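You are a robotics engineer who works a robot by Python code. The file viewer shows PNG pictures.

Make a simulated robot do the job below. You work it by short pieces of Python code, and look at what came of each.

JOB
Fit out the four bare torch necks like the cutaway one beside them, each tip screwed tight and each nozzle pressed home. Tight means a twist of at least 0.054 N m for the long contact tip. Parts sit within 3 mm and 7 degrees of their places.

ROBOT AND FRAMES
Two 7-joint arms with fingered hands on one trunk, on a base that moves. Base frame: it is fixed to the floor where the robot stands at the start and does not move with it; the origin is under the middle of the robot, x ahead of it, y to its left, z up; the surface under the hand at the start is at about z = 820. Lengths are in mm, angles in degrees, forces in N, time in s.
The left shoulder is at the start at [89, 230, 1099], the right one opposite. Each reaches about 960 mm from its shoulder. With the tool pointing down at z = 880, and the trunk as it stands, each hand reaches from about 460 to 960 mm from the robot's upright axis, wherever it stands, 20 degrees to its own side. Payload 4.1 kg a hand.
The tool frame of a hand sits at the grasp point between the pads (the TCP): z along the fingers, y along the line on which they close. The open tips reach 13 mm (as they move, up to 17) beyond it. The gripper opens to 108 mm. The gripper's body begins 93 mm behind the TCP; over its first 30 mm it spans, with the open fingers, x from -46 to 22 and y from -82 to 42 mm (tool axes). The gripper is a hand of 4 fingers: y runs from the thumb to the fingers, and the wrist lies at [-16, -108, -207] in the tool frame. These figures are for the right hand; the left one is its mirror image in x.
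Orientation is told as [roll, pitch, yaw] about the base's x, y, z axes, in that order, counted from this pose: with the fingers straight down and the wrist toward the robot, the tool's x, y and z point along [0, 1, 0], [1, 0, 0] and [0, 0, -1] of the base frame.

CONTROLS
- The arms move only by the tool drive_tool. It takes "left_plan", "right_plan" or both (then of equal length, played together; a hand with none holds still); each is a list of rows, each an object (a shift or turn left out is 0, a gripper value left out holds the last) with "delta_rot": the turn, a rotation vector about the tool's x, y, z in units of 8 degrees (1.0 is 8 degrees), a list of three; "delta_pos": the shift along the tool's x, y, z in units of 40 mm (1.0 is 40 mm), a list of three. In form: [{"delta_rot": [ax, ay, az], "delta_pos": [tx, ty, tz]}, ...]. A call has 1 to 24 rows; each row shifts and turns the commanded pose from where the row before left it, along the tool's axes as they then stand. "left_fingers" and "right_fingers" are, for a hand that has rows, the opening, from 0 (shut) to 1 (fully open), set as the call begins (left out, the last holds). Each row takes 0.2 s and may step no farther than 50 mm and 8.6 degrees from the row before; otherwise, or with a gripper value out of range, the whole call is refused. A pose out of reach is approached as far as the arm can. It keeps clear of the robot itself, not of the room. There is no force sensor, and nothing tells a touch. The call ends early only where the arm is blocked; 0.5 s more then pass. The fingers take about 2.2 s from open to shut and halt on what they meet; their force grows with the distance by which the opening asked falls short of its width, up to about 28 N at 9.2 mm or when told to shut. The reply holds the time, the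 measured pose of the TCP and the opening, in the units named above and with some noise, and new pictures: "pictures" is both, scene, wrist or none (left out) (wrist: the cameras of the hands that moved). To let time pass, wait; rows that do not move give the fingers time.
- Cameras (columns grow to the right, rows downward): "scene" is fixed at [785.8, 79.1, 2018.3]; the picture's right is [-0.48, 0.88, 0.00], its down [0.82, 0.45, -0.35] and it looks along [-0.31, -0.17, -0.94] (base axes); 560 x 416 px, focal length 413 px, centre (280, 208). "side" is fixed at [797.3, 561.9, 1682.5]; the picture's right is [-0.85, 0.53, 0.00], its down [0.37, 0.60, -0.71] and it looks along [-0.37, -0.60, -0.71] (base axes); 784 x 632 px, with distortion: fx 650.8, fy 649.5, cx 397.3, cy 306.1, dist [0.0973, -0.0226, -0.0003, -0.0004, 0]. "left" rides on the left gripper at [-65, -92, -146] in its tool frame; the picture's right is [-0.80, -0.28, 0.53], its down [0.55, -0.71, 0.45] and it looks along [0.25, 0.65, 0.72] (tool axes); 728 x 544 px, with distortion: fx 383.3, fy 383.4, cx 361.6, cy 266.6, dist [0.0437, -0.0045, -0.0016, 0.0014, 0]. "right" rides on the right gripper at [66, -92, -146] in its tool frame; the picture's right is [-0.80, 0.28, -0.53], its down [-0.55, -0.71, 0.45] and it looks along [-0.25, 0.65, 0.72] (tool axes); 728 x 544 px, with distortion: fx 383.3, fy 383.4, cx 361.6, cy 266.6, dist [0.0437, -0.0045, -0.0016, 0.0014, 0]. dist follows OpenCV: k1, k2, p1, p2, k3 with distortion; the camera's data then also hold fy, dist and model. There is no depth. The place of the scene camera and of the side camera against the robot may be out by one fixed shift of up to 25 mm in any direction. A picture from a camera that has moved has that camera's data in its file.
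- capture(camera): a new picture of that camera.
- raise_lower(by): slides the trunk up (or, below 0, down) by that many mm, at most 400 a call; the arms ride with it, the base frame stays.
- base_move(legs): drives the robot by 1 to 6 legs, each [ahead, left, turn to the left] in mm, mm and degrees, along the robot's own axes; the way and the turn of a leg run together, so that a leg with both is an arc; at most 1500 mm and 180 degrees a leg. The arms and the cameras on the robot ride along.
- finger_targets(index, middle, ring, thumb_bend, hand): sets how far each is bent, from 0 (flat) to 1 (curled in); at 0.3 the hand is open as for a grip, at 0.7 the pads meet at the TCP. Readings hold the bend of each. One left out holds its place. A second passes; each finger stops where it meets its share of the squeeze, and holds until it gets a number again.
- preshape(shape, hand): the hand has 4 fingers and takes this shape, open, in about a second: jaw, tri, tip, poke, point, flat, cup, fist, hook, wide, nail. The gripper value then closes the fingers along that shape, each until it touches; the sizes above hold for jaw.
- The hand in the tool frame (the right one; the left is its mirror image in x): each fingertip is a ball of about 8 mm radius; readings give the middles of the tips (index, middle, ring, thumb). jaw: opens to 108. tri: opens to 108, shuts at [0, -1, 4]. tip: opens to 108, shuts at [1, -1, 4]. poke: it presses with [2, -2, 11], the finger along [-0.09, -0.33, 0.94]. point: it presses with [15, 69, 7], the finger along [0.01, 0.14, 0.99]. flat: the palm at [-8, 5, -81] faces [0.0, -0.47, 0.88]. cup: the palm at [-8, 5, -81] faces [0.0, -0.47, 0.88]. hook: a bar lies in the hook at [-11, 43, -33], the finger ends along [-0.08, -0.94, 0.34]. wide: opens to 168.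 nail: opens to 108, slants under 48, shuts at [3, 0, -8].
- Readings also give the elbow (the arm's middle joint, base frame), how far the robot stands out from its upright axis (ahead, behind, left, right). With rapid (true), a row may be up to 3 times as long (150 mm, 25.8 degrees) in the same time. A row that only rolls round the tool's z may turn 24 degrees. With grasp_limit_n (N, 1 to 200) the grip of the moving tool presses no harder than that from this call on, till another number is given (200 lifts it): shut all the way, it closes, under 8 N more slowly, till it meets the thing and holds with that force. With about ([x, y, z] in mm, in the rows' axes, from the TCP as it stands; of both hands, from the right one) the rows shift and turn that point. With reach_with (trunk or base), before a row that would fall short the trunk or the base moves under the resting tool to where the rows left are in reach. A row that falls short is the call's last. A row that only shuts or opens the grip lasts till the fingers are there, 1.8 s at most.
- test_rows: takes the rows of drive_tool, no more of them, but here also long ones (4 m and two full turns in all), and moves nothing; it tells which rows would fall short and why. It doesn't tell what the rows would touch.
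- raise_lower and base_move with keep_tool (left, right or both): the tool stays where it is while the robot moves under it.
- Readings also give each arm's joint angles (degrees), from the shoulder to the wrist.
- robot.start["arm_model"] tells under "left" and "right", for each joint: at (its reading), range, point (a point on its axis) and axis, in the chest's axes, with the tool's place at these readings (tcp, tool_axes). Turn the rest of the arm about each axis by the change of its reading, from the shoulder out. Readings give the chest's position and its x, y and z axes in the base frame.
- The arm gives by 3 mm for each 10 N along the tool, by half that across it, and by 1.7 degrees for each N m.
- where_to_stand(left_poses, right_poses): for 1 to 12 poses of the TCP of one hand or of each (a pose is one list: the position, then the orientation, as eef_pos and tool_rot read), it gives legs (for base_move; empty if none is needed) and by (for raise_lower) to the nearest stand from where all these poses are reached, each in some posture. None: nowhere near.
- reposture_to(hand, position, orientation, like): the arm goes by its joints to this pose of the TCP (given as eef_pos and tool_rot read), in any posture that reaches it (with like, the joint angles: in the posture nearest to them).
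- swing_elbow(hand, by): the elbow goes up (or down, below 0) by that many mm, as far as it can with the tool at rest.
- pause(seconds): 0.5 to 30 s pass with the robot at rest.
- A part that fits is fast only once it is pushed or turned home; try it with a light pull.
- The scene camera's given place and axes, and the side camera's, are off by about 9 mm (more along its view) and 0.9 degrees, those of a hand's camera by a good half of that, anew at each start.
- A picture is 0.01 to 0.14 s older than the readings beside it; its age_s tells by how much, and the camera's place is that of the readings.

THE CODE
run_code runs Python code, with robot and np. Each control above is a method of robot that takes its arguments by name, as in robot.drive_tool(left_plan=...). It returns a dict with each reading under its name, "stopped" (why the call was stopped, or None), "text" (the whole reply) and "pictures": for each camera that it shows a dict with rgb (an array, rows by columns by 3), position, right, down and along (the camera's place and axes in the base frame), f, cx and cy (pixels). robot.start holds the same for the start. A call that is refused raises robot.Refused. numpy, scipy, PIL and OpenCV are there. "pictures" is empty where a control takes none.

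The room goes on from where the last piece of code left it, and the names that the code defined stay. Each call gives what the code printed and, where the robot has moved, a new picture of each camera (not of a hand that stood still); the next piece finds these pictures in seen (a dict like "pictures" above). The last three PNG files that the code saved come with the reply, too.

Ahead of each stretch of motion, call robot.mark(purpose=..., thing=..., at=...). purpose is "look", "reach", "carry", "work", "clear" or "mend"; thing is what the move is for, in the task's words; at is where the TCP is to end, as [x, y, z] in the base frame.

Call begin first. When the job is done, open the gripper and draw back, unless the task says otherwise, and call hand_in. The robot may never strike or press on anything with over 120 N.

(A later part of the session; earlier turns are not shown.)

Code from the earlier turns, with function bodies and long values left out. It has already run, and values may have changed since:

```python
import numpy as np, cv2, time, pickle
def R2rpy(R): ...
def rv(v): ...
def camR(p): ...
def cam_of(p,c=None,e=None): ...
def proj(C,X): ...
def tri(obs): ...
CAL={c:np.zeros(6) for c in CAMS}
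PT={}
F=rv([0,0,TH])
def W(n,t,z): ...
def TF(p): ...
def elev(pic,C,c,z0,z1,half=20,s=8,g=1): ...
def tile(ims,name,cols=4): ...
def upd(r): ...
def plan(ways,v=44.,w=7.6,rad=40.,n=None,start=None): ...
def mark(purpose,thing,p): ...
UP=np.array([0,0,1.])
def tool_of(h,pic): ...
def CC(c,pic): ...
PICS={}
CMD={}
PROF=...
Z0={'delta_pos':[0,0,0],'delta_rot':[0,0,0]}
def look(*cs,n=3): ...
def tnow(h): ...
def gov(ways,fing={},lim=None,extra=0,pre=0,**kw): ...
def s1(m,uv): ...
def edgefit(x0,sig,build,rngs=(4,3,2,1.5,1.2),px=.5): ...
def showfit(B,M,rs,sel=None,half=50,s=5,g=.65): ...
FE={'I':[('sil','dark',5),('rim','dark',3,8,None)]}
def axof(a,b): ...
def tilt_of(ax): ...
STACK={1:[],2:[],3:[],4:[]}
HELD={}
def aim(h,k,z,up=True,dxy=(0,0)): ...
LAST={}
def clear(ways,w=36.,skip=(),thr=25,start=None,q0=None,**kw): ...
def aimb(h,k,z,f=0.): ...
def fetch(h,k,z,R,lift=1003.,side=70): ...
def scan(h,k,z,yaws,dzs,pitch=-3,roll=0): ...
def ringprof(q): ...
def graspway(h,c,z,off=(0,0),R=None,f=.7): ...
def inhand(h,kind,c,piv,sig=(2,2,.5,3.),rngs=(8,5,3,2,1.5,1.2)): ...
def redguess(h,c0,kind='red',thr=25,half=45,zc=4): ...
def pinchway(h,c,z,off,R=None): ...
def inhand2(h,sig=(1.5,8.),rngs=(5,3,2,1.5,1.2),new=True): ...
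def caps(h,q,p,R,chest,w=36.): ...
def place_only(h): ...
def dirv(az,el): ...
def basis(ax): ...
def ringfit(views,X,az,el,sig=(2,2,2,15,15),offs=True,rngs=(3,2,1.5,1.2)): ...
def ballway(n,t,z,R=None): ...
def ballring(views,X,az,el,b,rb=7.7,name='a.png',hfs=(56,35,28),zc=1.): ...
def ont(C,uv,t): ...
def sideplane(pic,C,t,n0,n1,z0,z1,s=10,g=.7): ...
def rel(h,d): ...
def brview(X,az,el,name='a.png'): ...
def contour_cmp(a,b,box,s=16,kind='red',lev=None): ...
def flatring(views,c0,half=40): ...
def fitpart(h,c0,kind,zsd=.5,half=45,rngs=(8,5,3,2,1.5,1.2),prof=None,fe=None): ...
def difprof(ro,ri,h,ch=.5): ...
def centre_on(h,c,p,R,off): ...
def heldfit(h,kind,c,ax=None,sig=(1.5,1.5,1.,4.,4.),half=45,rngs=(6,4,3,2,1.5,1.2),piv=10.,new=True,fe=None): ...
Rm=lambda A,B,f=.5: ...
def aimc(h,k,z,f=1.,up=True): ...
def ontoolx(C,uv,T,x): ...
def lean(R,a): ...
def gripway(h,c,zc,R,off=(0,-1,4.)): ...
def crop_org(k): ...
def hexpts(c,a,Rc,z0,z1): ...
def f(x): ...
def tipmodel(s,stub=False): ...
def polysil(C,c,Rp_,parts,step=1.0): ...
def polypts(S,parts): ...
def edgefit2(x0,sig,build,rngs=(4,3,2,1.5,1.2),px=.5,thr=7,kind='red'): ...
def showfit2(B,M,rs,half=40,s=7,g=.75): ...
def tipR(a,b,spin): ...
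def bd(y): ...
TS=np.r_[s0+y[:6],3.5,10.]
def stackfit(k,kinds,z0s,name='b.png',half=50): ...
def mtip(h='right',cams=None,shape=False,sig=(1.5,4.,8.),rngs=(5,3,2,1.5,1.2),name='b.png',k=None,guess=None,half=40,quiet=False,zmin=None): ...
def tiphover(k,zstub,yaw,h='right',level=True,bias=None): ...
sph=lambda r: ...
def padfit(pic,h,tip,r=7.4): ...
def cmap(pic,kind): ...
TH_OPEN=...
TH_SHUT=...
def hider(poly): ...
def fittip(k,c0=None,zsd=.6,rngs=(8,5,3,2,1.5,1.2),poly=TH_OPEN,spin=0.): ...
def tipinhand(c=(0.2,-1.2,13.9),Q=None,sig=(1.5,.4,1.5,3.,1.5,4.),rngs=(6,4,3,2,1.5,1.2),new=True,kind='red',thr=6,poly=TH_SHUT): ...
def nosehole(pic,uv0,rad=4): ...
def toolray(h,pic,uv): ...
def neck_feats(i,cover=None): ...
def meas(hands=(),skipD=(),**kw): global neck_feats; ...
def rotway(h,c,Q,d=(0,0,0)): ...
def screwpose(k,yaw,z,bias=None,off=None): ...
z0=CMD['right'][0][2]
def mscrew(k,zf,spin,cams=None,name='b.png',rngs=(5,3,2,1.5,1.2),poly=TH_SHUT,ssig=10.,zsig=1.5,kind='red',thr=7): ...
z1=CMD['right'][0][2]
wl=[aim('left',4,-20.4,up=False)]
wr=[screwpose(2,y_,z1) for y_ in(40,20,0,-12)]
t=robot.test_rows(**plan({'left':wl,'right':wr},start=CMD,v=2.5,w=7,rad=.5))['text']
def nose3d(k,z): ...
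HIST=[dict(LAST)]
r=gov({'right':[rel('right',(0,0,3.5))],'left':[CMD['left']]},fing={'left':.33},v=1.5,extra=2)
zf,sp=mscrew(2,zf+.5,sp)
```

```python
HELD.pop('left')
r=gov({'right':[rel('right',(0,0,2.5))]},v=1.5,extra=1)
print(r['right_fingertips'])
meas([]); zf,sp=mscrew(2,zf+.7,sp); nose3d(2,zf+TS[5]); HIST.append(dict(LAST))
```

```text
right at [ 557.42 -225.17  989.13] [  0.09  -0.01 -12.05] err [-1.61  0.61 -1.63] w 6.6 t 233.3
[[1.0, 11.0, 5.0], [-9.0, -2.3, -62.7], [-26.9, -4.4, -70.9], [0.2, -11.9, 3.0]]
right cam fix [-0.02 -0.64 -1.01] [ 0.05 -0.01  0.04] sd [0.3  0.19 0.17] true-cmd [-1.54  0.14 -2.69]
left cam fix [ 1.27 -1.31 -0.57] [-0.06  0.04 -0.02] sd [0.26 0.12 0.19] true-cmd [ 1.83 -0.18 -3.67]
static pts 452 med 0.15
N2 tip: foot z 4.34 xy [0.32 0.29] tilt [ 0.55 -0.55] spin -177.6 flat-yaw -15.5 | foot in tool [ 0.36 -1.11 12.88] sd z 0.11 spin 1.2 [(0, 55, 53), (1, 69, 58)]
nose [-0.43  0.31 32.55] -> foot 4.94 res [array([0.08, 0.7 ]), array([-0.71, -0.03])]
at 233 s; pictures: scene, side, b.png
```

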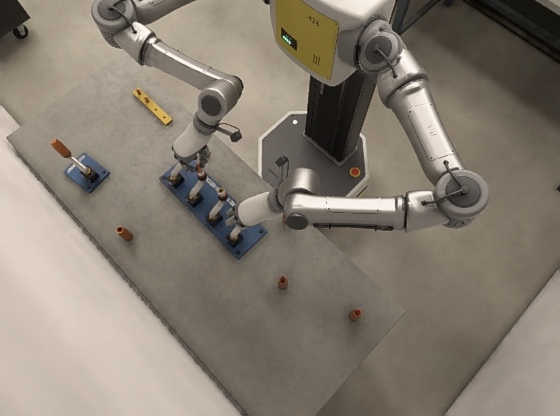

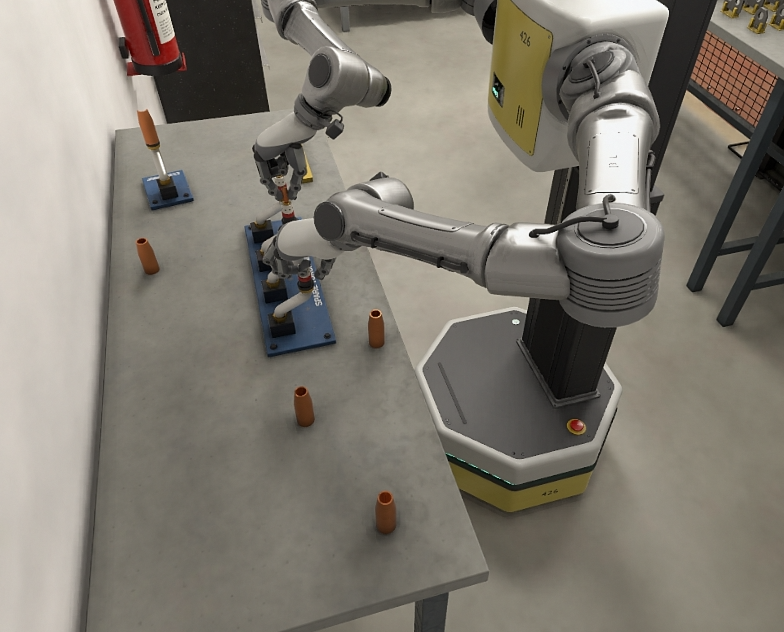

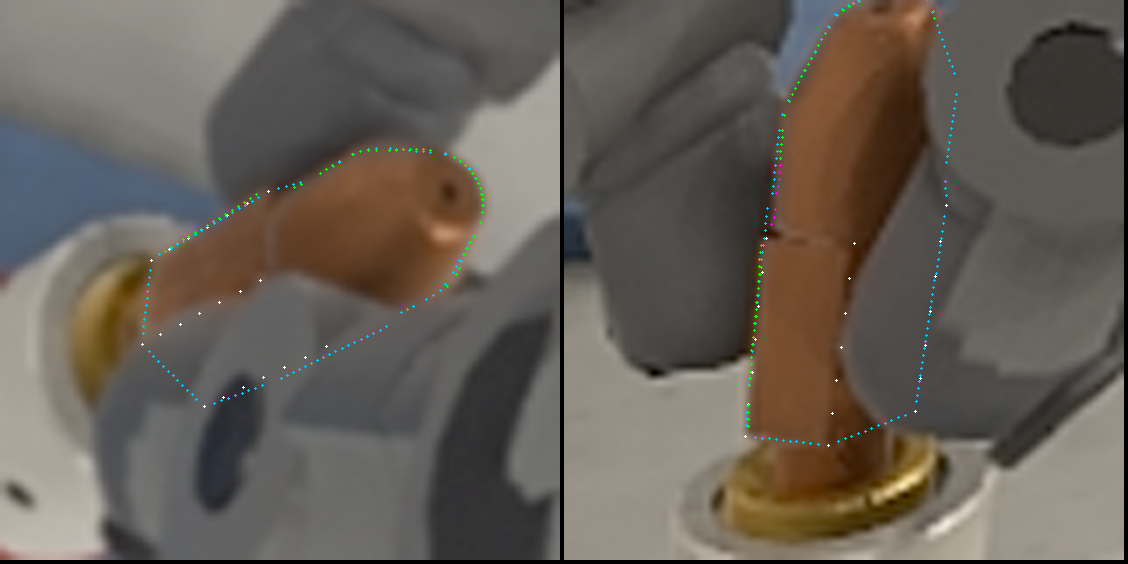

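```python
r=gov({'right':[rel('right',(0,0,2.2))]},v=1.5,extra=1)
print(r['right_fingertips'],r['chest position'])
meas([]); zf,sp=mscrew(2,zf+.7,sp); nose3d(2,zf+TS[5]); HIST.append(dict(LAST))
```

```text
right at [ 558.27 -225.49  991.57] [  0.1    0.02 -12.05] err [-0.77  0.28 -1.38] w 6.6 t 234.0
[[1.0, 11.0, 5.0], [-9.0, -2.3, -62.7], [-26.9, -4.4, -70.9], [0.2, -11.9, 3.0]] [-63.9, -236.2, 1202.0]
right cam fix [-0.98 -0.85 -1.28] [-0.04 -0.01 -0.02] sd [0.3  0.21 0.18] true-cmd [-1.74 -0.69 -2.59]
left cam fix [ 1.34 -1.15 -0.6 ] [-0.12  0.05 -0.03] sd [0.24 0.11 0.19] true-cmd [ 1.84 -0.44 -3.6 ]
static pts 450 med 0.14
N2 tip: foot z 4.25 xy [0.32 0.21] tilt [ 0.72 -0.26] spin -177.0 flat-yaw -14.9 | foot in tool [ 1.15 -1.07 15.26] sd z 0.11 spin 1.1 [(0, 54, 51), (1, 72, 58)]
nose [-0.02  0.02 32.33] -> foot 4.72 res [array([0.02, 0.14]), array([-0.14, -0.01])]
at 234 s; pictures: scene, side, b.png
```

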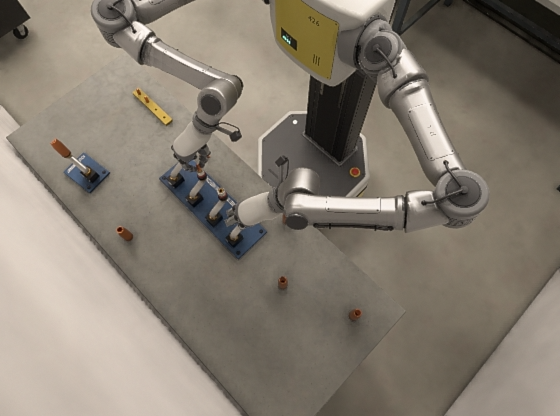

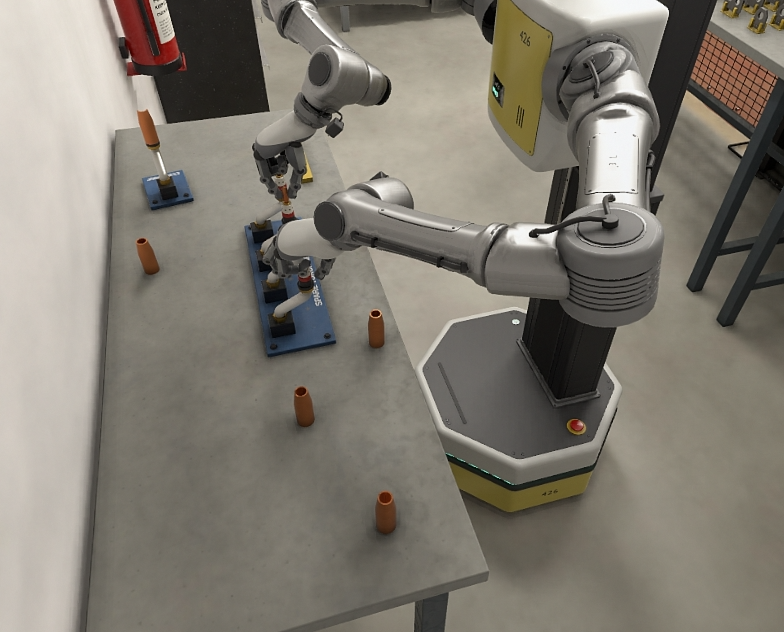

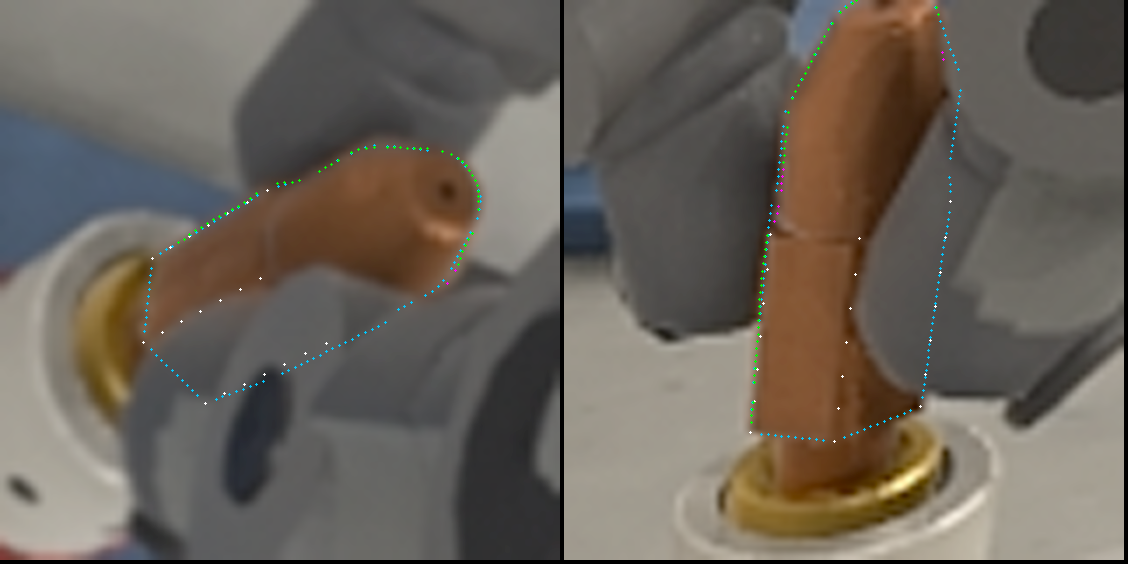

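```python
def roll(h,deg,step,about,fing=None,lim=None,pre=0,lead=None):
    """pure rolls about a tool point; deg>0 raises the yaw"""
    p,R=CMD[h]; n=int(np.ceil(abs(deg)/step)); k=np.ones(n+1); k[0]=.5; k[-1]=.5; k*=deg/k.sum()
    rows=[Z0]*pre+[{'delta_rot':[0,0,float(-a/8.)]} for a in k]
    kw={h+'_plan':rows,'about':[float(v) for v in about]}
    if fing is not None: kw[h+'_fingers']=float(fing)
    if lim: kw['grasp_limit_n']=lim
    r=upd(robot.drive_tool(**kw))
    if r['stopped']: print('STOPPED',r['stopped'],r['text'][:400])
    R2=R@rv([0,0,-deg]); a=np.array(about,float); CMD[h]=(p+R@a-R2@a,R2)
    pn,Rn=tnow(h); print(h,'yaw %.1f'%R2rpy(F.T@Rn)[2],'err',TF(pn-CMD[h][0]),'w',r[h+'_grip_width'],'tips',r[h+'_fingertips'][0],r[h+'_fingertips'][3],'t',r['time_s'])
    return r
OFFT=np.array([0.3,-1.0,0.]); BT=W(-2.0,0.0,0.6)
mark('work','contact tip on neck 2: screw in',screwpose(2,-12,987.8)[0])
r=gov({'right':[screwpose(2,-12,987.8)]},fing={'right':.2},v=3,pre=1)
r=roll('right',180,18,OFFT)
meas([]); zf,sp=mscrew(2,zf,sp,poly=TH_OPEN,name='a.png'); nose3d(2,zf+TS[5])
```

```text
right at [ 558.79 -226.24  987.55] [  0.03  -0.04 -12.02] err [-0.3  -0.42 -0.25] w 21.7 t 236.0
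right yaw 167.7 err [-1.18 -1.17  1.31] w 21.7 tips [0.0, 18.1, 4.5] [-1.0, -19.9, 3.2] t 238.7
right cam fix [-1.47  1.34 -0.98] [-0.    0.18 -0.02] sd [0.3  0.17 0.24] true-cmd [-3.06  0.19  0.56]
left cam fix [ 1.23 -1.07 -0.5 ] [-0.09  0.04 -0.04] sd [0.24 0.12 0.2 ] true-cmd [ 1.66 -0.44 -3.56]
static pts 498 med 0.15
N2 tip: foot z 4.25 xy [0.1  0.08] tilt [-0.6  -0.17] spin -175.4 flat-yaw -13.1 | foot in tool [ 0.21 -2.22 13.25] sd z 0.41 spin 1.0 [(0, 67, 53), (1, 60, 37)]
nose [-0.25  0.3  32.29] -> foot 4.68 res [array([-0.29, -0.84]), array([-0.96,  0.3 ])]
at 239 s; pictures: scene, right, side, a.png
```

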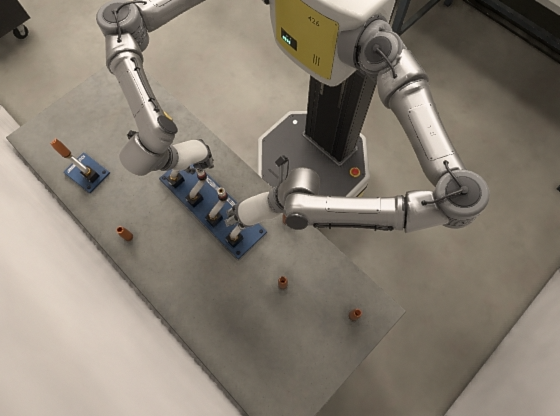

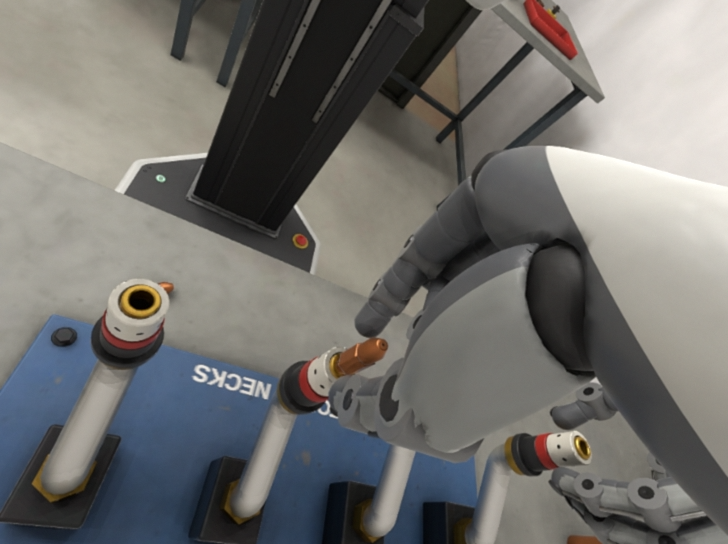

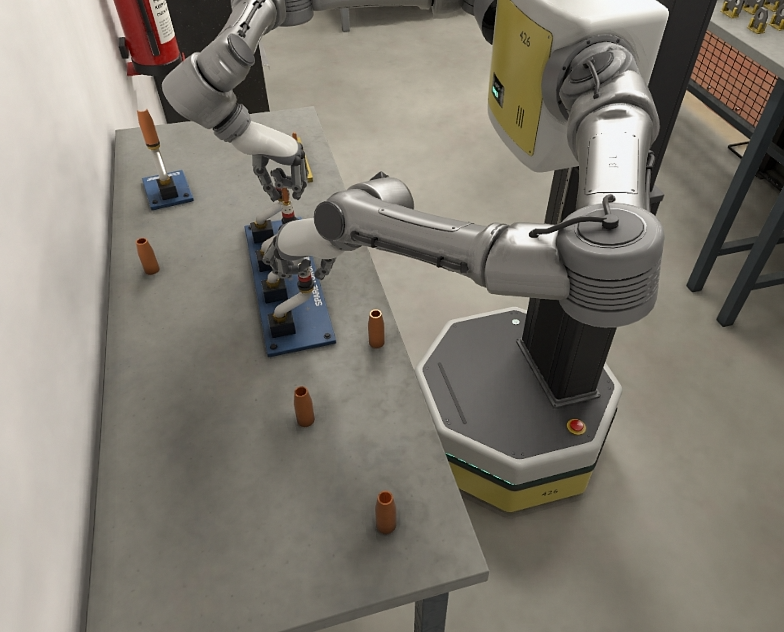

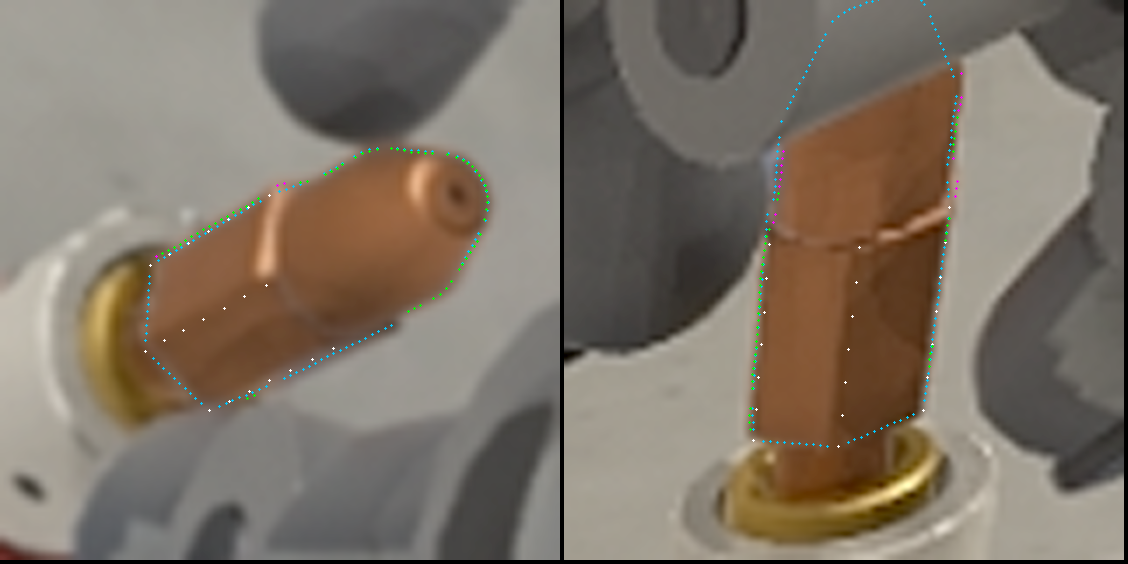

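```python
r=roll('right',-180,13,OFFT,fing=0,lim=12,pre=1)
meas([]); zf,sp=mscrew(2,zf-.4,sp-180,name='a.png'); nose3d(2,zf+TS[5]); HIST.append(dict(LAST))
def nblink(A,B,k,cam='left',z=16,half=50,s=6):
    ims=[]
    for L in(A,B):
        ims.append(elev(L['P'][cam],L['Cs'][cam],PT['N%d'%k],PT['N%d'%k][2]-10,PT['N%d'%k][2]+40,half=14,s=12,g=.75))
    return ims
tile(nblink(HIST[0],HIST[-1],2),'b.png',2)
```

```text
right yaw -12.2 err [0.42 1.06 1.25] w 6.1 tips [1.4, 8.7, 3.8] [-0.5, -11.7, 2.8] t 243.0
right cam fix [-1.47 -0.94 -0.73] [-0.03 -0.05 -0.05] sd [0.3  0.22 0.19] true-cmd [-0.99 -0.01  0.63]
left cam fix [ 1.36 -1.13 -0.64] [-0.11  0.06 -0.04] sd [0.24 0.11 0.19] true-cmd [ 1.96 -0.48 -3.73]
static pts 451 med 0.15
N2 tip: foot z 3.61 xy [0.33 0.19] tilt [ 0.95 -0.44] spin -356.5 flat-yaw -14.2 | foot in tool [ 0.3  -1.71 13.96] sd z 0.11 spin 1.1 [(0, 55, 53), (1, 69, 63)]
nose [-0.11 -0.09 31.69] -> foot 4.08 res [array([0.02, 0.13]), array([-0.14, -0.  ])]
at 243 s; pictures: scene, right, side, a.png, b.png
```

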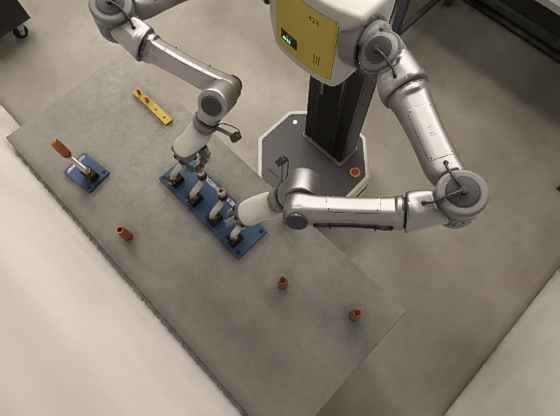

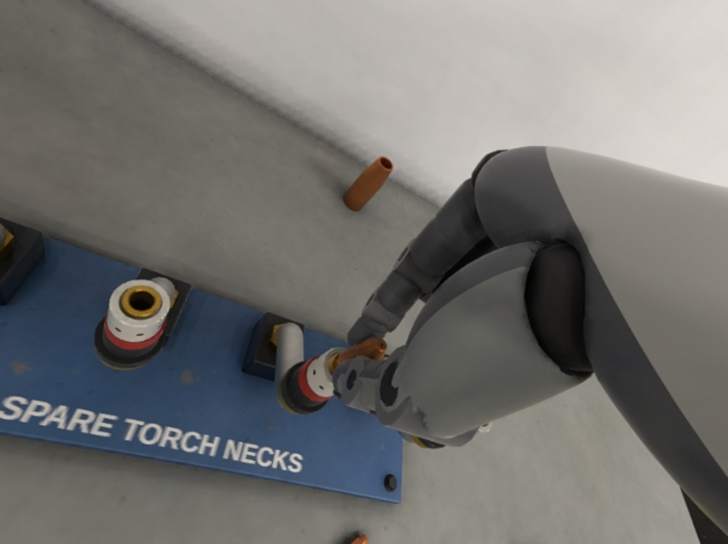

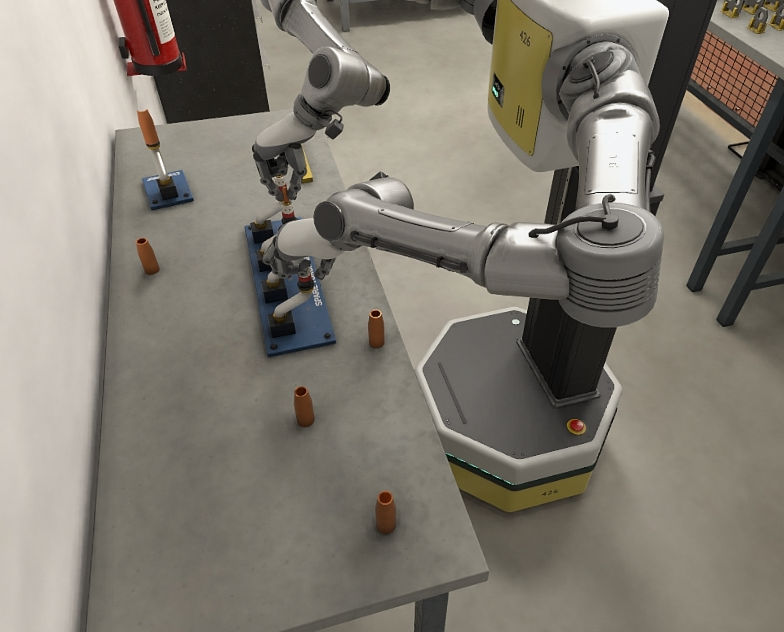

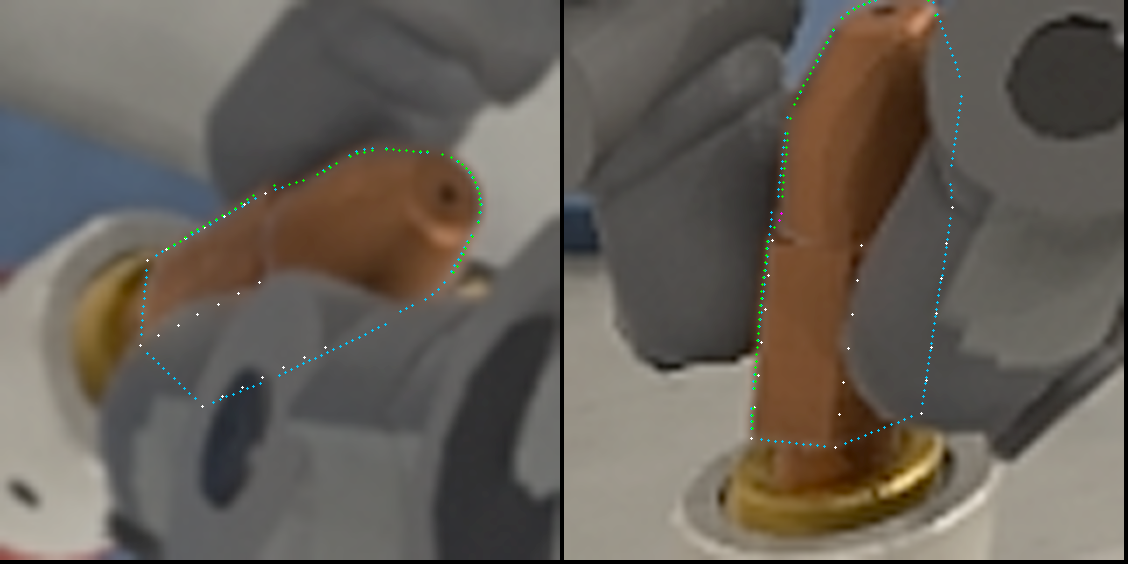

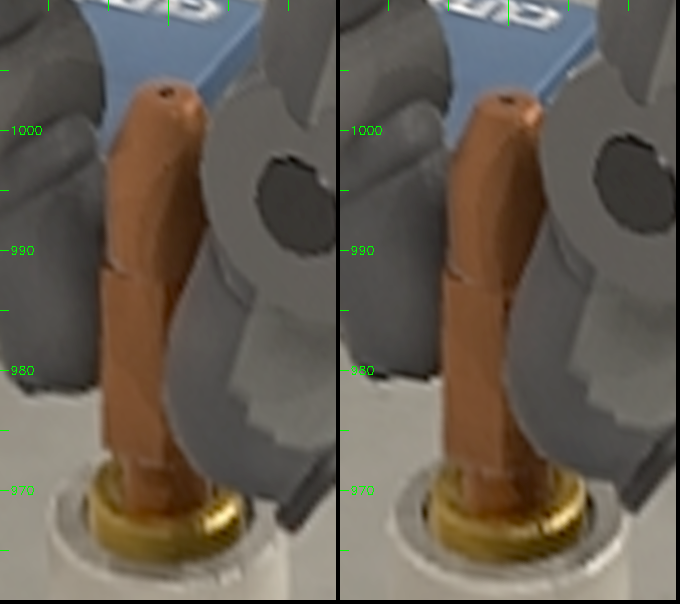

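```python
import io,contextlib
def roll(h,deg,step,about,fing=None,lim=None,pre=0,drop=0.,quiet=False):
    p,R=CMD[h]; n=int(np.ceil(abs(deg)/step)); k=np.ones(n+1); k[0]=.5; k[-1]=.5; k*=deg/k.sum()
    rows=[Z0]*pre+([{'delta_pos':[0,0,float(drop/40.)]}] if drop else [])+[{'delta_rot':[0,0,float(-a/8.)]} for a in k]
    kw={h+'_plan':rows,'about':[float(v) for v in about]}
    if fing is not None: kw[h+'_fingers']=float(fing)
    if lim: kw['grasp_limit_n']=lim
    r=upd(robot.drive_tool(**kw))
    if r['stopped']: print('STOPPED',r['stopped'],r['text'][:400])
    R2=R@rv([0,0,-deg]); a=np.array(about,float); CMD[h]=(p+R@a-R2@a+R[:,2]*drop,R2)
    pn,Rn=tnow(h)
    if not quiet: print(h,'yaw %.1f'%R2rpy(F.T@Rn)[2],'err',TF(pn-CMD[h][0]),'w',r[h+'_grip_width'],'tips',r[h+'_fingertips'][0],r[h+'_fingertips'][3],'t',r['time_s'])
    return r
def qmeas(**kw):
    with contextlib.redirect_stdout(io.StringIO()): meas([],**kw)
def cycle(k,zf,sp,drop=0.,lim=12,deg=180,cams=('right','left')):
    r=roll('right',deg,18,OFFT,fing=.2,pre=1,drop=drop,quiet=True)
    if r['stopped']: raise RuntimeError
    r=roll('right',-deg,13,OFFT,fing=0,lim=lim,pre=1)
    if r['stopped']: raise RuntimeError
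    qmeas(cams=cams); z2,s2=mscrew(k,zf-.65*deg/180,sp-deg,name='a.png')
    if len(cams)>1: nose3d(k,z2+.45+TS[5])
    HIST.append(dict(LAST)); return z2,s2
for i in range(4):
    z2,s2=cycle(2,zf,sp,drop=1.3 if i%2==0 else 0)
    ok=zf-z2>.35 and abs(s2-sp+180)<10; zf,sp=z2,s2
    if not ok: print('changed'); break
tile(nblink(HIST[0],HIST[-1],2),'b.png',2)
```

```text
right yaw -12.1 err [-0.52  1.19  1.59] w 6.2 tips [2.2, 9.5, 3.7] [-0.2, -11.9, 3.1] t 251.6
N2 tip: foot z 3.09 xy [0.36 0.27] tilt [ 0.67 -0.55] spin -536.6 flat-yaw -14.4 | foot in tool [ 0.71 -1.77 13.15] sd z 0.12 spin 1.1 [(0, 49, 48), (1, 69, 63)]
nose [-0.1   0.1  31.06] -> foot 3.45 res [array([-0.  , -0.01]), array([0.02, 0.  ])]
right yaw -12.5 err [0.01 0.39 0.74] w 6.5 tips [0.9, 8.9, 3.5] [1.0, -11.2, 2.6] t 260.2
N2 tip: foot z 2.49 xy [0.39 0.26] tilt [ 0.84 -0.7 ] spin -715.5 flat-yaw -12.9 | foot in tool [ 0.76 -1.5  13.81] sd z 0.12 spin 1.2 [(0, 49, 48), (1, 69, 66)]
nose [ 0.22 -0.31 30.11] -> foot 2.50 res [array([-0.01, -0.07]), array([0.07, 0.  ])]
right yaw -12.2 err [0.12 0.95 0.57] w 4.3 tips [1.2, 7.3, 4.7] [-0.6, -12.8, 2.9] t 268.9
N2 tip: foot z 1.99 xy [0.22 0.35] tilt [-0.31 -0.54] spin -903.4 flat-yaw -21.3 | foot in tool [ 0.46 -2.6  11.8 ] sd z 0.11 spin 2.5 [(0, 54, 43), (1, 70, 65)]
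nose [-0.38  0.66 30.16] -> foot 2.55 res [array([0.1 , 0.75]), array([-0.75, -0.03])]
right yaw -12.2 err [-0.14  0.88  0.92] w 7.1 tips [1.9, 9.1, 4.1] [0.6, -11.7, 2.7] t 277.6
N2 tip: foot z 1.43 xy [0.17 0.26] tilt [-0.12 -0.34] spin -1084.7 flat-yaw -22.4 | foot in tool [ 0.43 -1.62 12.94] sd z 0.11 spin 2.6 [(0, 54, 42), (1, 70, 67)]
nose [ 0.11 -1.64 28.37] -> foot 0.77 res [array([-0.22, -1.45]), array([1.48, 0.04])]
at 278 s; pictures: scene, side, a.png, b.png
```

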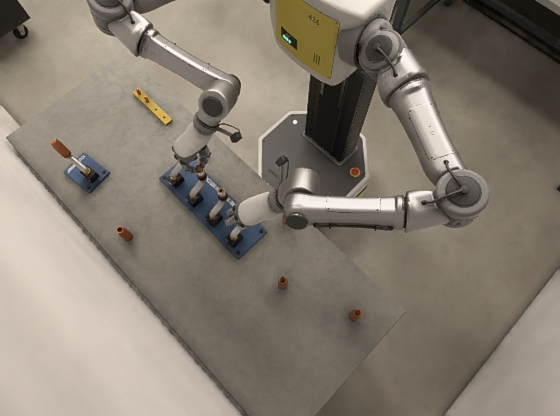

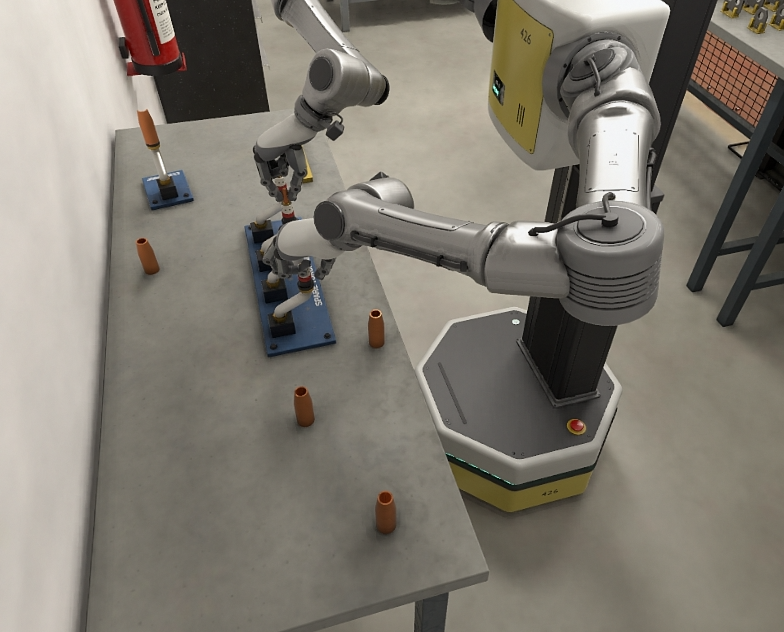

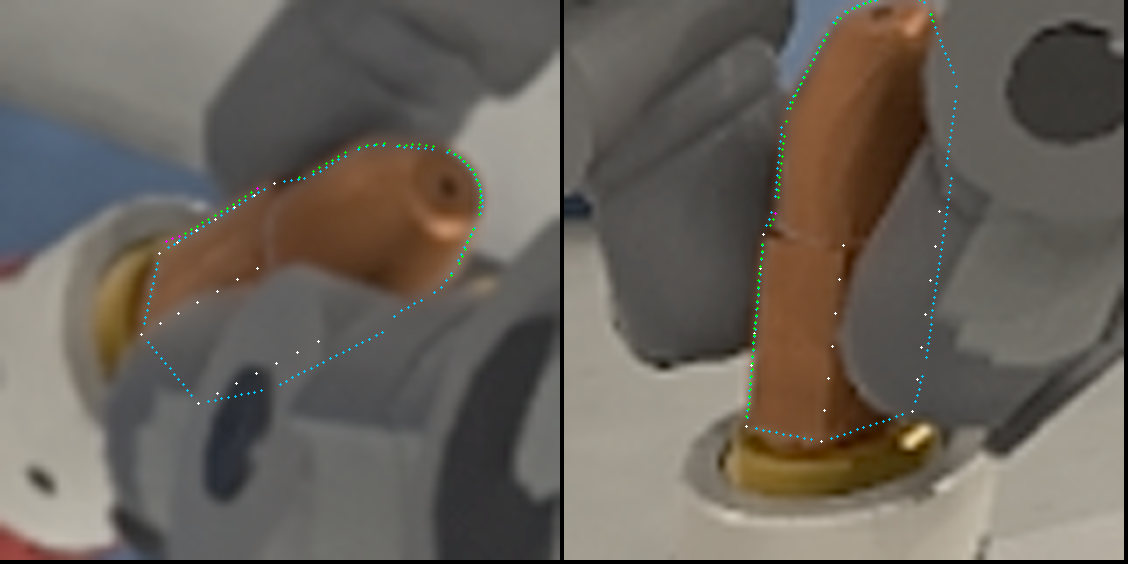

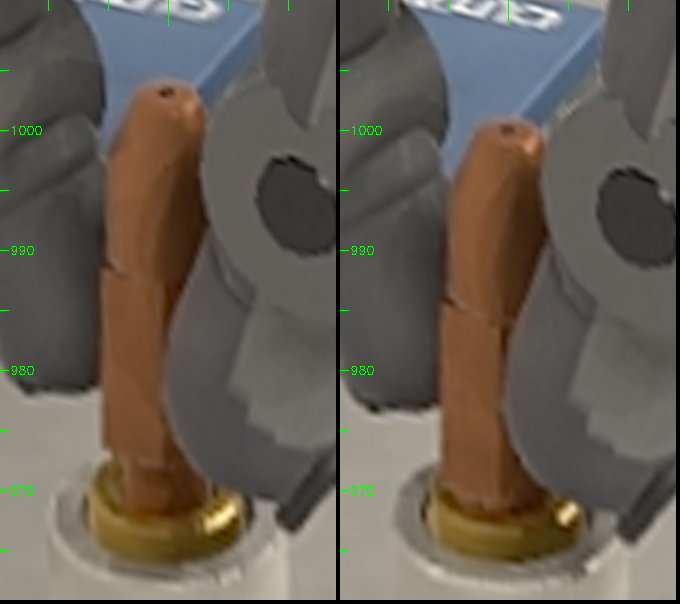

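```python
def cycle(k,zf,sp,drop=0.,lim=12,deg=180,cams=('right','left')):
    r=roll('right',deg,18,OFFT,fing=.2,pre=1,drop=drop,quiet=True)
    if r['stopped']: raise RuntimeError
    r=roll('right',-deg,13,OFFT,fing=0,lim=lim,pre=1)
    if r['stopped']: raise RuntimeError
    qmeas(cams=cams); z2,s2=mscrew(k,zf-.55*deg/180,sp-deg,name='a.png')
    HIST.append(dict(LAST)); return z2,s2
for i in range(2):
    z2,s2=cycle(2,zf,sp,drop=1.0 if i%2==0 else 0,lim=20)
    ok=zf-z2>.35 and abs(s2-sp+180)<12; zf,sp=z2,s2
    if not ok: print('changed'); break
tile(nblink(HIST[-3],HIST[-1],2),'b.png',2)
```

```text
right yaw -12.8 err [-1.58  0.33  1.22] w 6.1 tips [1.9, 9.0, 3.8] [1.3, -10.6, 2.7] t 286.4
N2 tip: foot z 0.64 xy [0.12 0.19] tilt [ 0.31 -0.3 ] spin -1268.4 flat-yaw -25.6 | foot in tool [ 0.33 -1.6  12.61] sd z 0.11 spin 2.5 [(0, 53, 53), (1, 69, 67)]
right yaw -12.3 err [-1.19  0.71  0.99] w 5.4 tips [1.7, 8.4, 3.5] [0.3, -12.1, 3.0] t 294.8
N2 tip: foot z 0.10 xy [-0.06  0.06] tilt [-0.15  0.02] spin -1442.2 flat-yaw -20.0 | foot in tool [ 0.52 -1.88 13.53] sd z 0.12 spin 2.2 [(0, 46, 46), (1, 65, 60)]
at 295 s; pictures: scene, side, a.png, b.png
```

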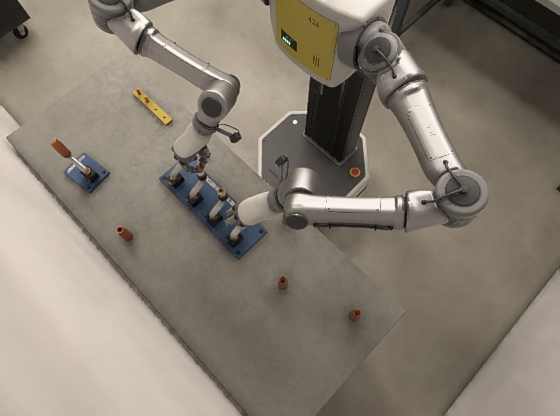

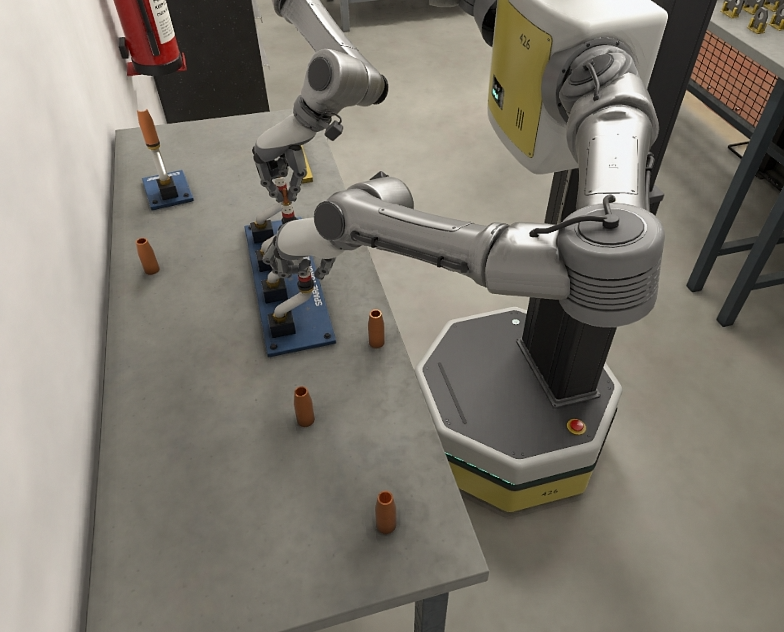

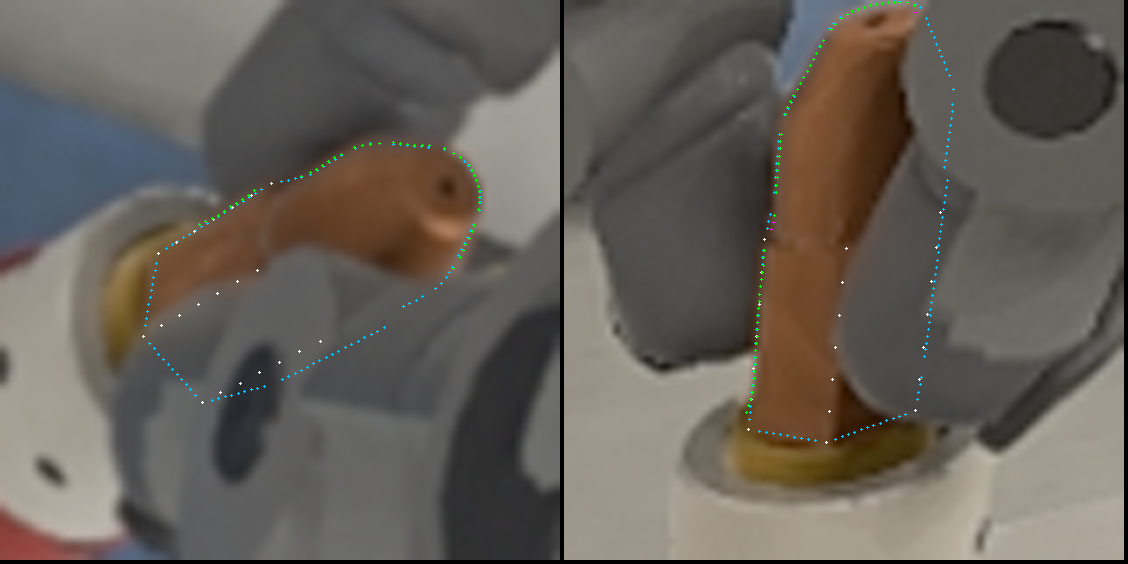

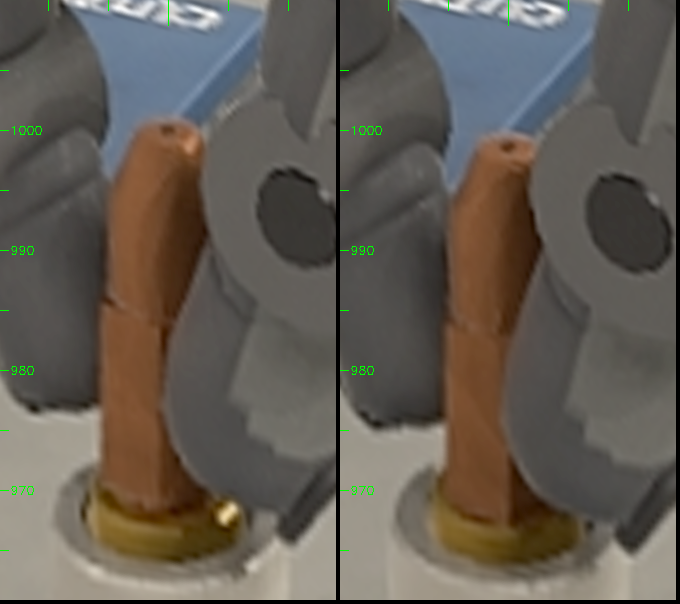

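```python
def hexspin(k,cam,zf,z0=3.,z1=12.,L=None,show=None):
    """profile of the facet edges: brightness steps along the hexagon, against spin"""
    L=L or LAST; pic=L['P'][cam]; C=L['Cs'][cam]; N_=PT['N%d'%k]; d=TF(C['t']-N_); az=np.degrees(np.arctan2(d[1],d[0]))
    I=pic['rgb'].astype(np.float32); Lm=np.log(I.mean(2)+8); cu=cmap(pic,'cur')
    th=np.arange(-50,50.1,1.); zz=np.arange(z0,z1,.5)+zf
    def pts(a): return N_+TS[0]*(np.cos(np.radians(a))[:,None,None]*F[:,0]+np.sin(np.radians(a))[:,None,None]*F[:,1])+zz[None,:,None]*UP
    ua,ub=proj(C,pts(az+th-5)),proj(C,pts(az+th+5)); ok=(s1(cu,ua)>22)&(s1(cu,ub)>22)
    g=np.where(ok,s1(Lm,ub)-s1(Lm,ua),0).sum(1)/np.maximum(ok.sum(1),6); j=np.abs(g).argmax()
    return (az+th[j])%60,g[j]
for Lx in HIST[-4:]: print(hexspin(2,'left',1.,L=Lx),hexspin(2,'right',1.,5,14,L=Lx))
mark('work','contact tip on neck 2: tighten',CMD['right'][0])
r=roll('right',60,15,OFFT,fing=.2,pre=1)
qmeas(); zf,sp=mscrew(2,zf,sp,poly=TH_OPEN,name='a.png'); print(hexspin(2,'left',zf),hexspin(2,'right',zf,5,14)); HIST.append(dict(LAST))
r=roll('right',-20,7,OFFT,fing=0,lim=200,pre=1)
qmeas(); zf,sp=mscrew(2,zf,sp-10,name='b.png'); print(hexspin(2,'left',zf),hexspin(2,'right',zf,5,14)); HIST.append(dict(LAST))
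tile(nblink(HIST[-2],HIST[-1],2)+nblink(HIST[-2],HIST[-1],2,'right'),'c.png',4)
```

```text
(np.float64(51.399649806659966), np.float64(-0.29686705271402997)) (np.float64(54.50328764126422), np.float64(0.13491042455037436))
(np.float64(55.440935465252295), np.float64(-0.3697693645954132)) (np.float64(53.78154213537377), np.float64(0.07708501815795898))
(np.float64(52.38003736881896), np.float64(-0.24266648292541504)) (np.float64(47.499512563683226), np.float64(-0.05513688496180943))
(np.float64(59.51085504257799), np.float64(-0.23713576793670654)) (np.float64(51.69706584548598), np.float64(0.12638457616170248))
right yaw 47.7 err [-0.99  0.26  0.02] w 22.5 tips [-0.5, 18.2, 3.9] [-1.0, -19.4, 3.7] t 297.5
Traceback (most recent call last):
  File "code161", line 13, in <module>
    qmeas(); zf,sp=mscrew(2,zf,sp,poly=TH_OPEN,name='a.png'); print(hexspin(2,'left',zf),hexspin(2,'right',zf,5,14)); HIST.append(dict(LAST))
    ~~~~~^^
  File "code159", line 15, in qmeas
    with contextlib.redirect_stdout(io.StringIO()): meas([],**kw)
                                                    ~~~~^^^^^^^^^
  File "code149", line 16, in meas
    try: return _ms(list(hands),**kw)
                ~~~^^^^^^^^^^^^^^^^^^
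IndexError: list index out of range
at 298 s; pictures: scene, right, side
```

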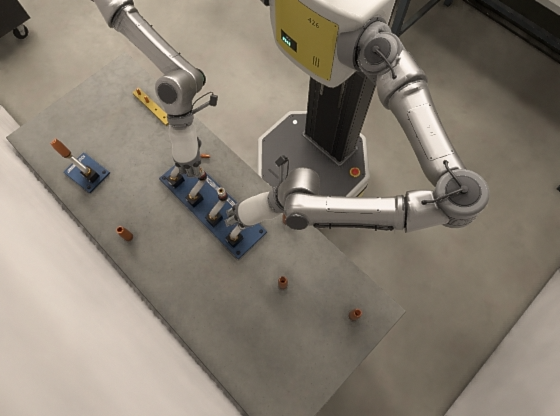

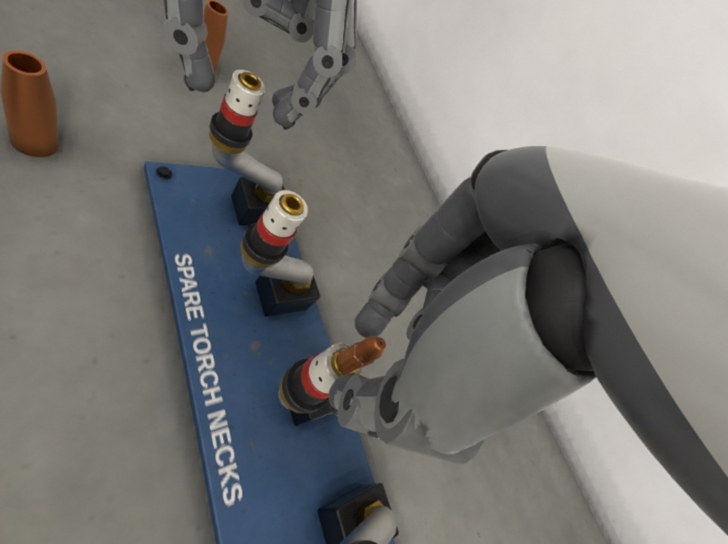

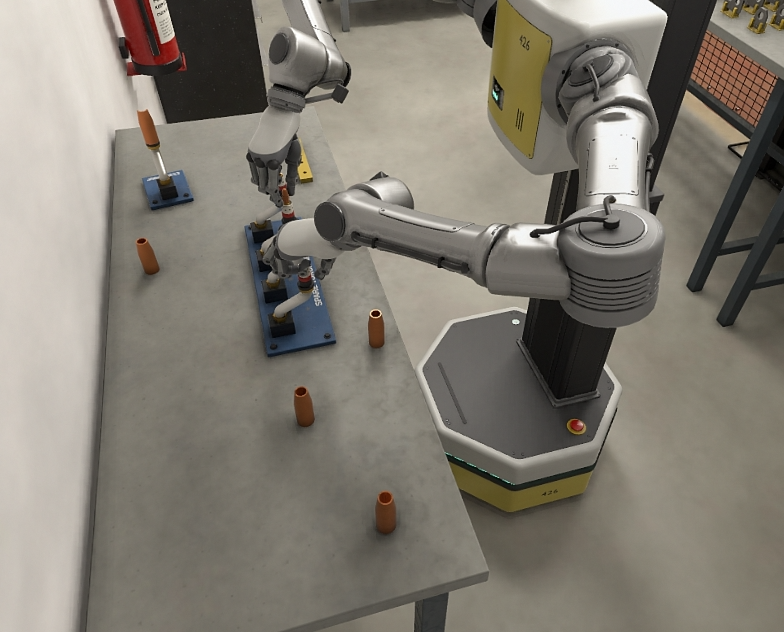

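```python
src11='''
def meas(hands=(),cams=('right','left'),n=3,name='a.png',sig=(1.5,3.),rngs=(5,3,2,1.5,1.2),new=True,half=48,skipD=(),quiet=False):
    if new: look(*cams,n=n)
    P={c:PICS[c] for c in cams}; objs=[]
    for j,c in enumerate(cams):
        C=CC(c,P[c]); H_,W_=P[c]['rgb'].shape[:2]
        for i in range(1,5):
            N_=PT['N%d'%i]; uv=proj(C,N_-UP*20); ks=[s[0] for s in STACK[i]]
            if (N_-C['t'])@C['R'][:,2]<40 or not(-30<uv[0]<W_+30 and -30<uv[1]<H_+30): continue
            objs.append((j,N_,PROF['N'],[('sil','brass',8,-53,-50)]+([] if 'D' in ks else [('sil','brass',8,-19,1.)])))
            if 'D' in ks and 'Z' not in ks and i not in skipD: objs.append((j,N_-20*UP,PROF['D'],[('sil','light',8,9,19)]))
            if 'Z' in ks and i not in skipD: objs.append((j,N_+[s[1] for s in STACK[i] if s[0]=='Z'][0],PROF['Z'],FE['Z']))
    def statics(x):
        Cs=[cam_of(P[c],CAL[c],x[6*j:6*j+6]) for j,c in enumerate(cams)]
        return [(P[cams[j]],Cs[j],c,prof,UP,f) for j,c,prof,f in objs]
    sg=np.concatenate([[.9,.9,.9,.12,.12,.12] if c in('left','right') else [1,1,1,.05,.05,.05] for c in cams])
    xe,sde,M,rs=edgefit(np.zeros(6*len(cams)),sg,statics,rngs=(5,3,1.5,1.2))
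    Cs={c:cam_of(P[c],CAL[c],xe[6*j:6*j+6]) for j,c in enumerate(cams)}; TT={}
    for j,c in enumerate(cams):
        e=xe[6*j:6*j+6]
        if c in('left','right'):
            q=dict(P[c]); q['position']=P[c]['position']+e[:3]; q['right'],q['down'],q['along']=(rv(e[3:])@camR(P[c])).T; TT[c]=tool_of(c,q)
            if not quiet: print(c,'cam fix',TF(e[:3]),TF(e[3:]),'sd',sde[6*j:6*j+3],'true-cmd',TF(TT[c][0]-CMD[c][0]),'pts',sum(len(r) for m,r in zip(M,rs) if objs[m[0]][0]==j))
    LAST.update(P=P,Cs=Cs,TT=TT,st=(statics(xe),M,rs),xe=xe); ims=[]
    for h in hands:
        p,R=TT[h]; H=HELD[h]; c0=p+R@H['c']; a0=tilt_of(R@H['ax']); prof=PROF[H['kind']]; piv=H.get('piv',0.)
        def bd(y):
            ax=axof(*(a0+y[3:])); c=c0+y[:3]+piv*(axof(*a0)-ax)
            return [(P[c_],Cs[c_],c,prof,ax,FE[H['kind']]) for c_ in cams]
        y,sd,M,rs=edgefit(np.zeros(5),[sig[0]]*3+[sig[1]]*2,bd,rngs=rngs)
        B=bd(y); c,ax=B[0][2],B[0][4]; k=min(range(1,5),key=lambda i:np.linalg.norm((PT['N%d'%i]-c)[:2]))
        print(h,H['kind'],'vs N%d'%k,TF(c-PT['N%d'%k]),'tilt',tilt_of(ax),'moved in hand',R.T@(c-c0),y[3:],'sd',sd,'pts',[(m[0],len(r)) for m,r in zip(M,rs)])
        H['c']=R.T@(c-p); H['ax']=R.T@ax; H['now']=(c,ax)
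        ims+=showfit(B,M,rs,half=half,s=max(2,int(round(430/2/half))),g=.6)
    if ims and name: tile(ims,name,4)
def qmeas(**kw): meas([],quiet=True,**kw)
'''
exec(src11); open('lib11.py','w').write(src11)
meas([]); zf,sp=mscrew(2,zf,sp,poly=TH_OPEN,name='a.png'); print(hexspin(2,'left',zf),hexspin(2,'right',zf,5,14)); HIST.append(dict(LAST))
```

```text
right cam fix [ 0.36  0.04 -0.26] [-0.02 -0.    0.1 ] sd [0.29 0.22 0.23] true-cmd [-0.67  0.45 -0.24] pts 260
left cam fix [ 1.42 -1.01 -0.19] [-0.1   0.04 -0.03] sd [0.24 0.11 0.19] true-cmd [ 1.69 -0.38 -3.43] pts 302
N2 tip: foot z 0.04 xy [-0.08 -0.09] tilt [-0.39  0.47] spin -1442.4 flat-yaw -20.2 | foot in tool [ 0.93 -2.4  13.05] sd z 0.06 spin 0.8 [(0, 73, 61), (1, 91, 88)]
(np.float64(0.43136405616328943), np.float64(-0.1261199845208062)) (np.float64(59.17038761842986), np.float64(0.4025958908928765))
at 298 s; pictures: a.png
```

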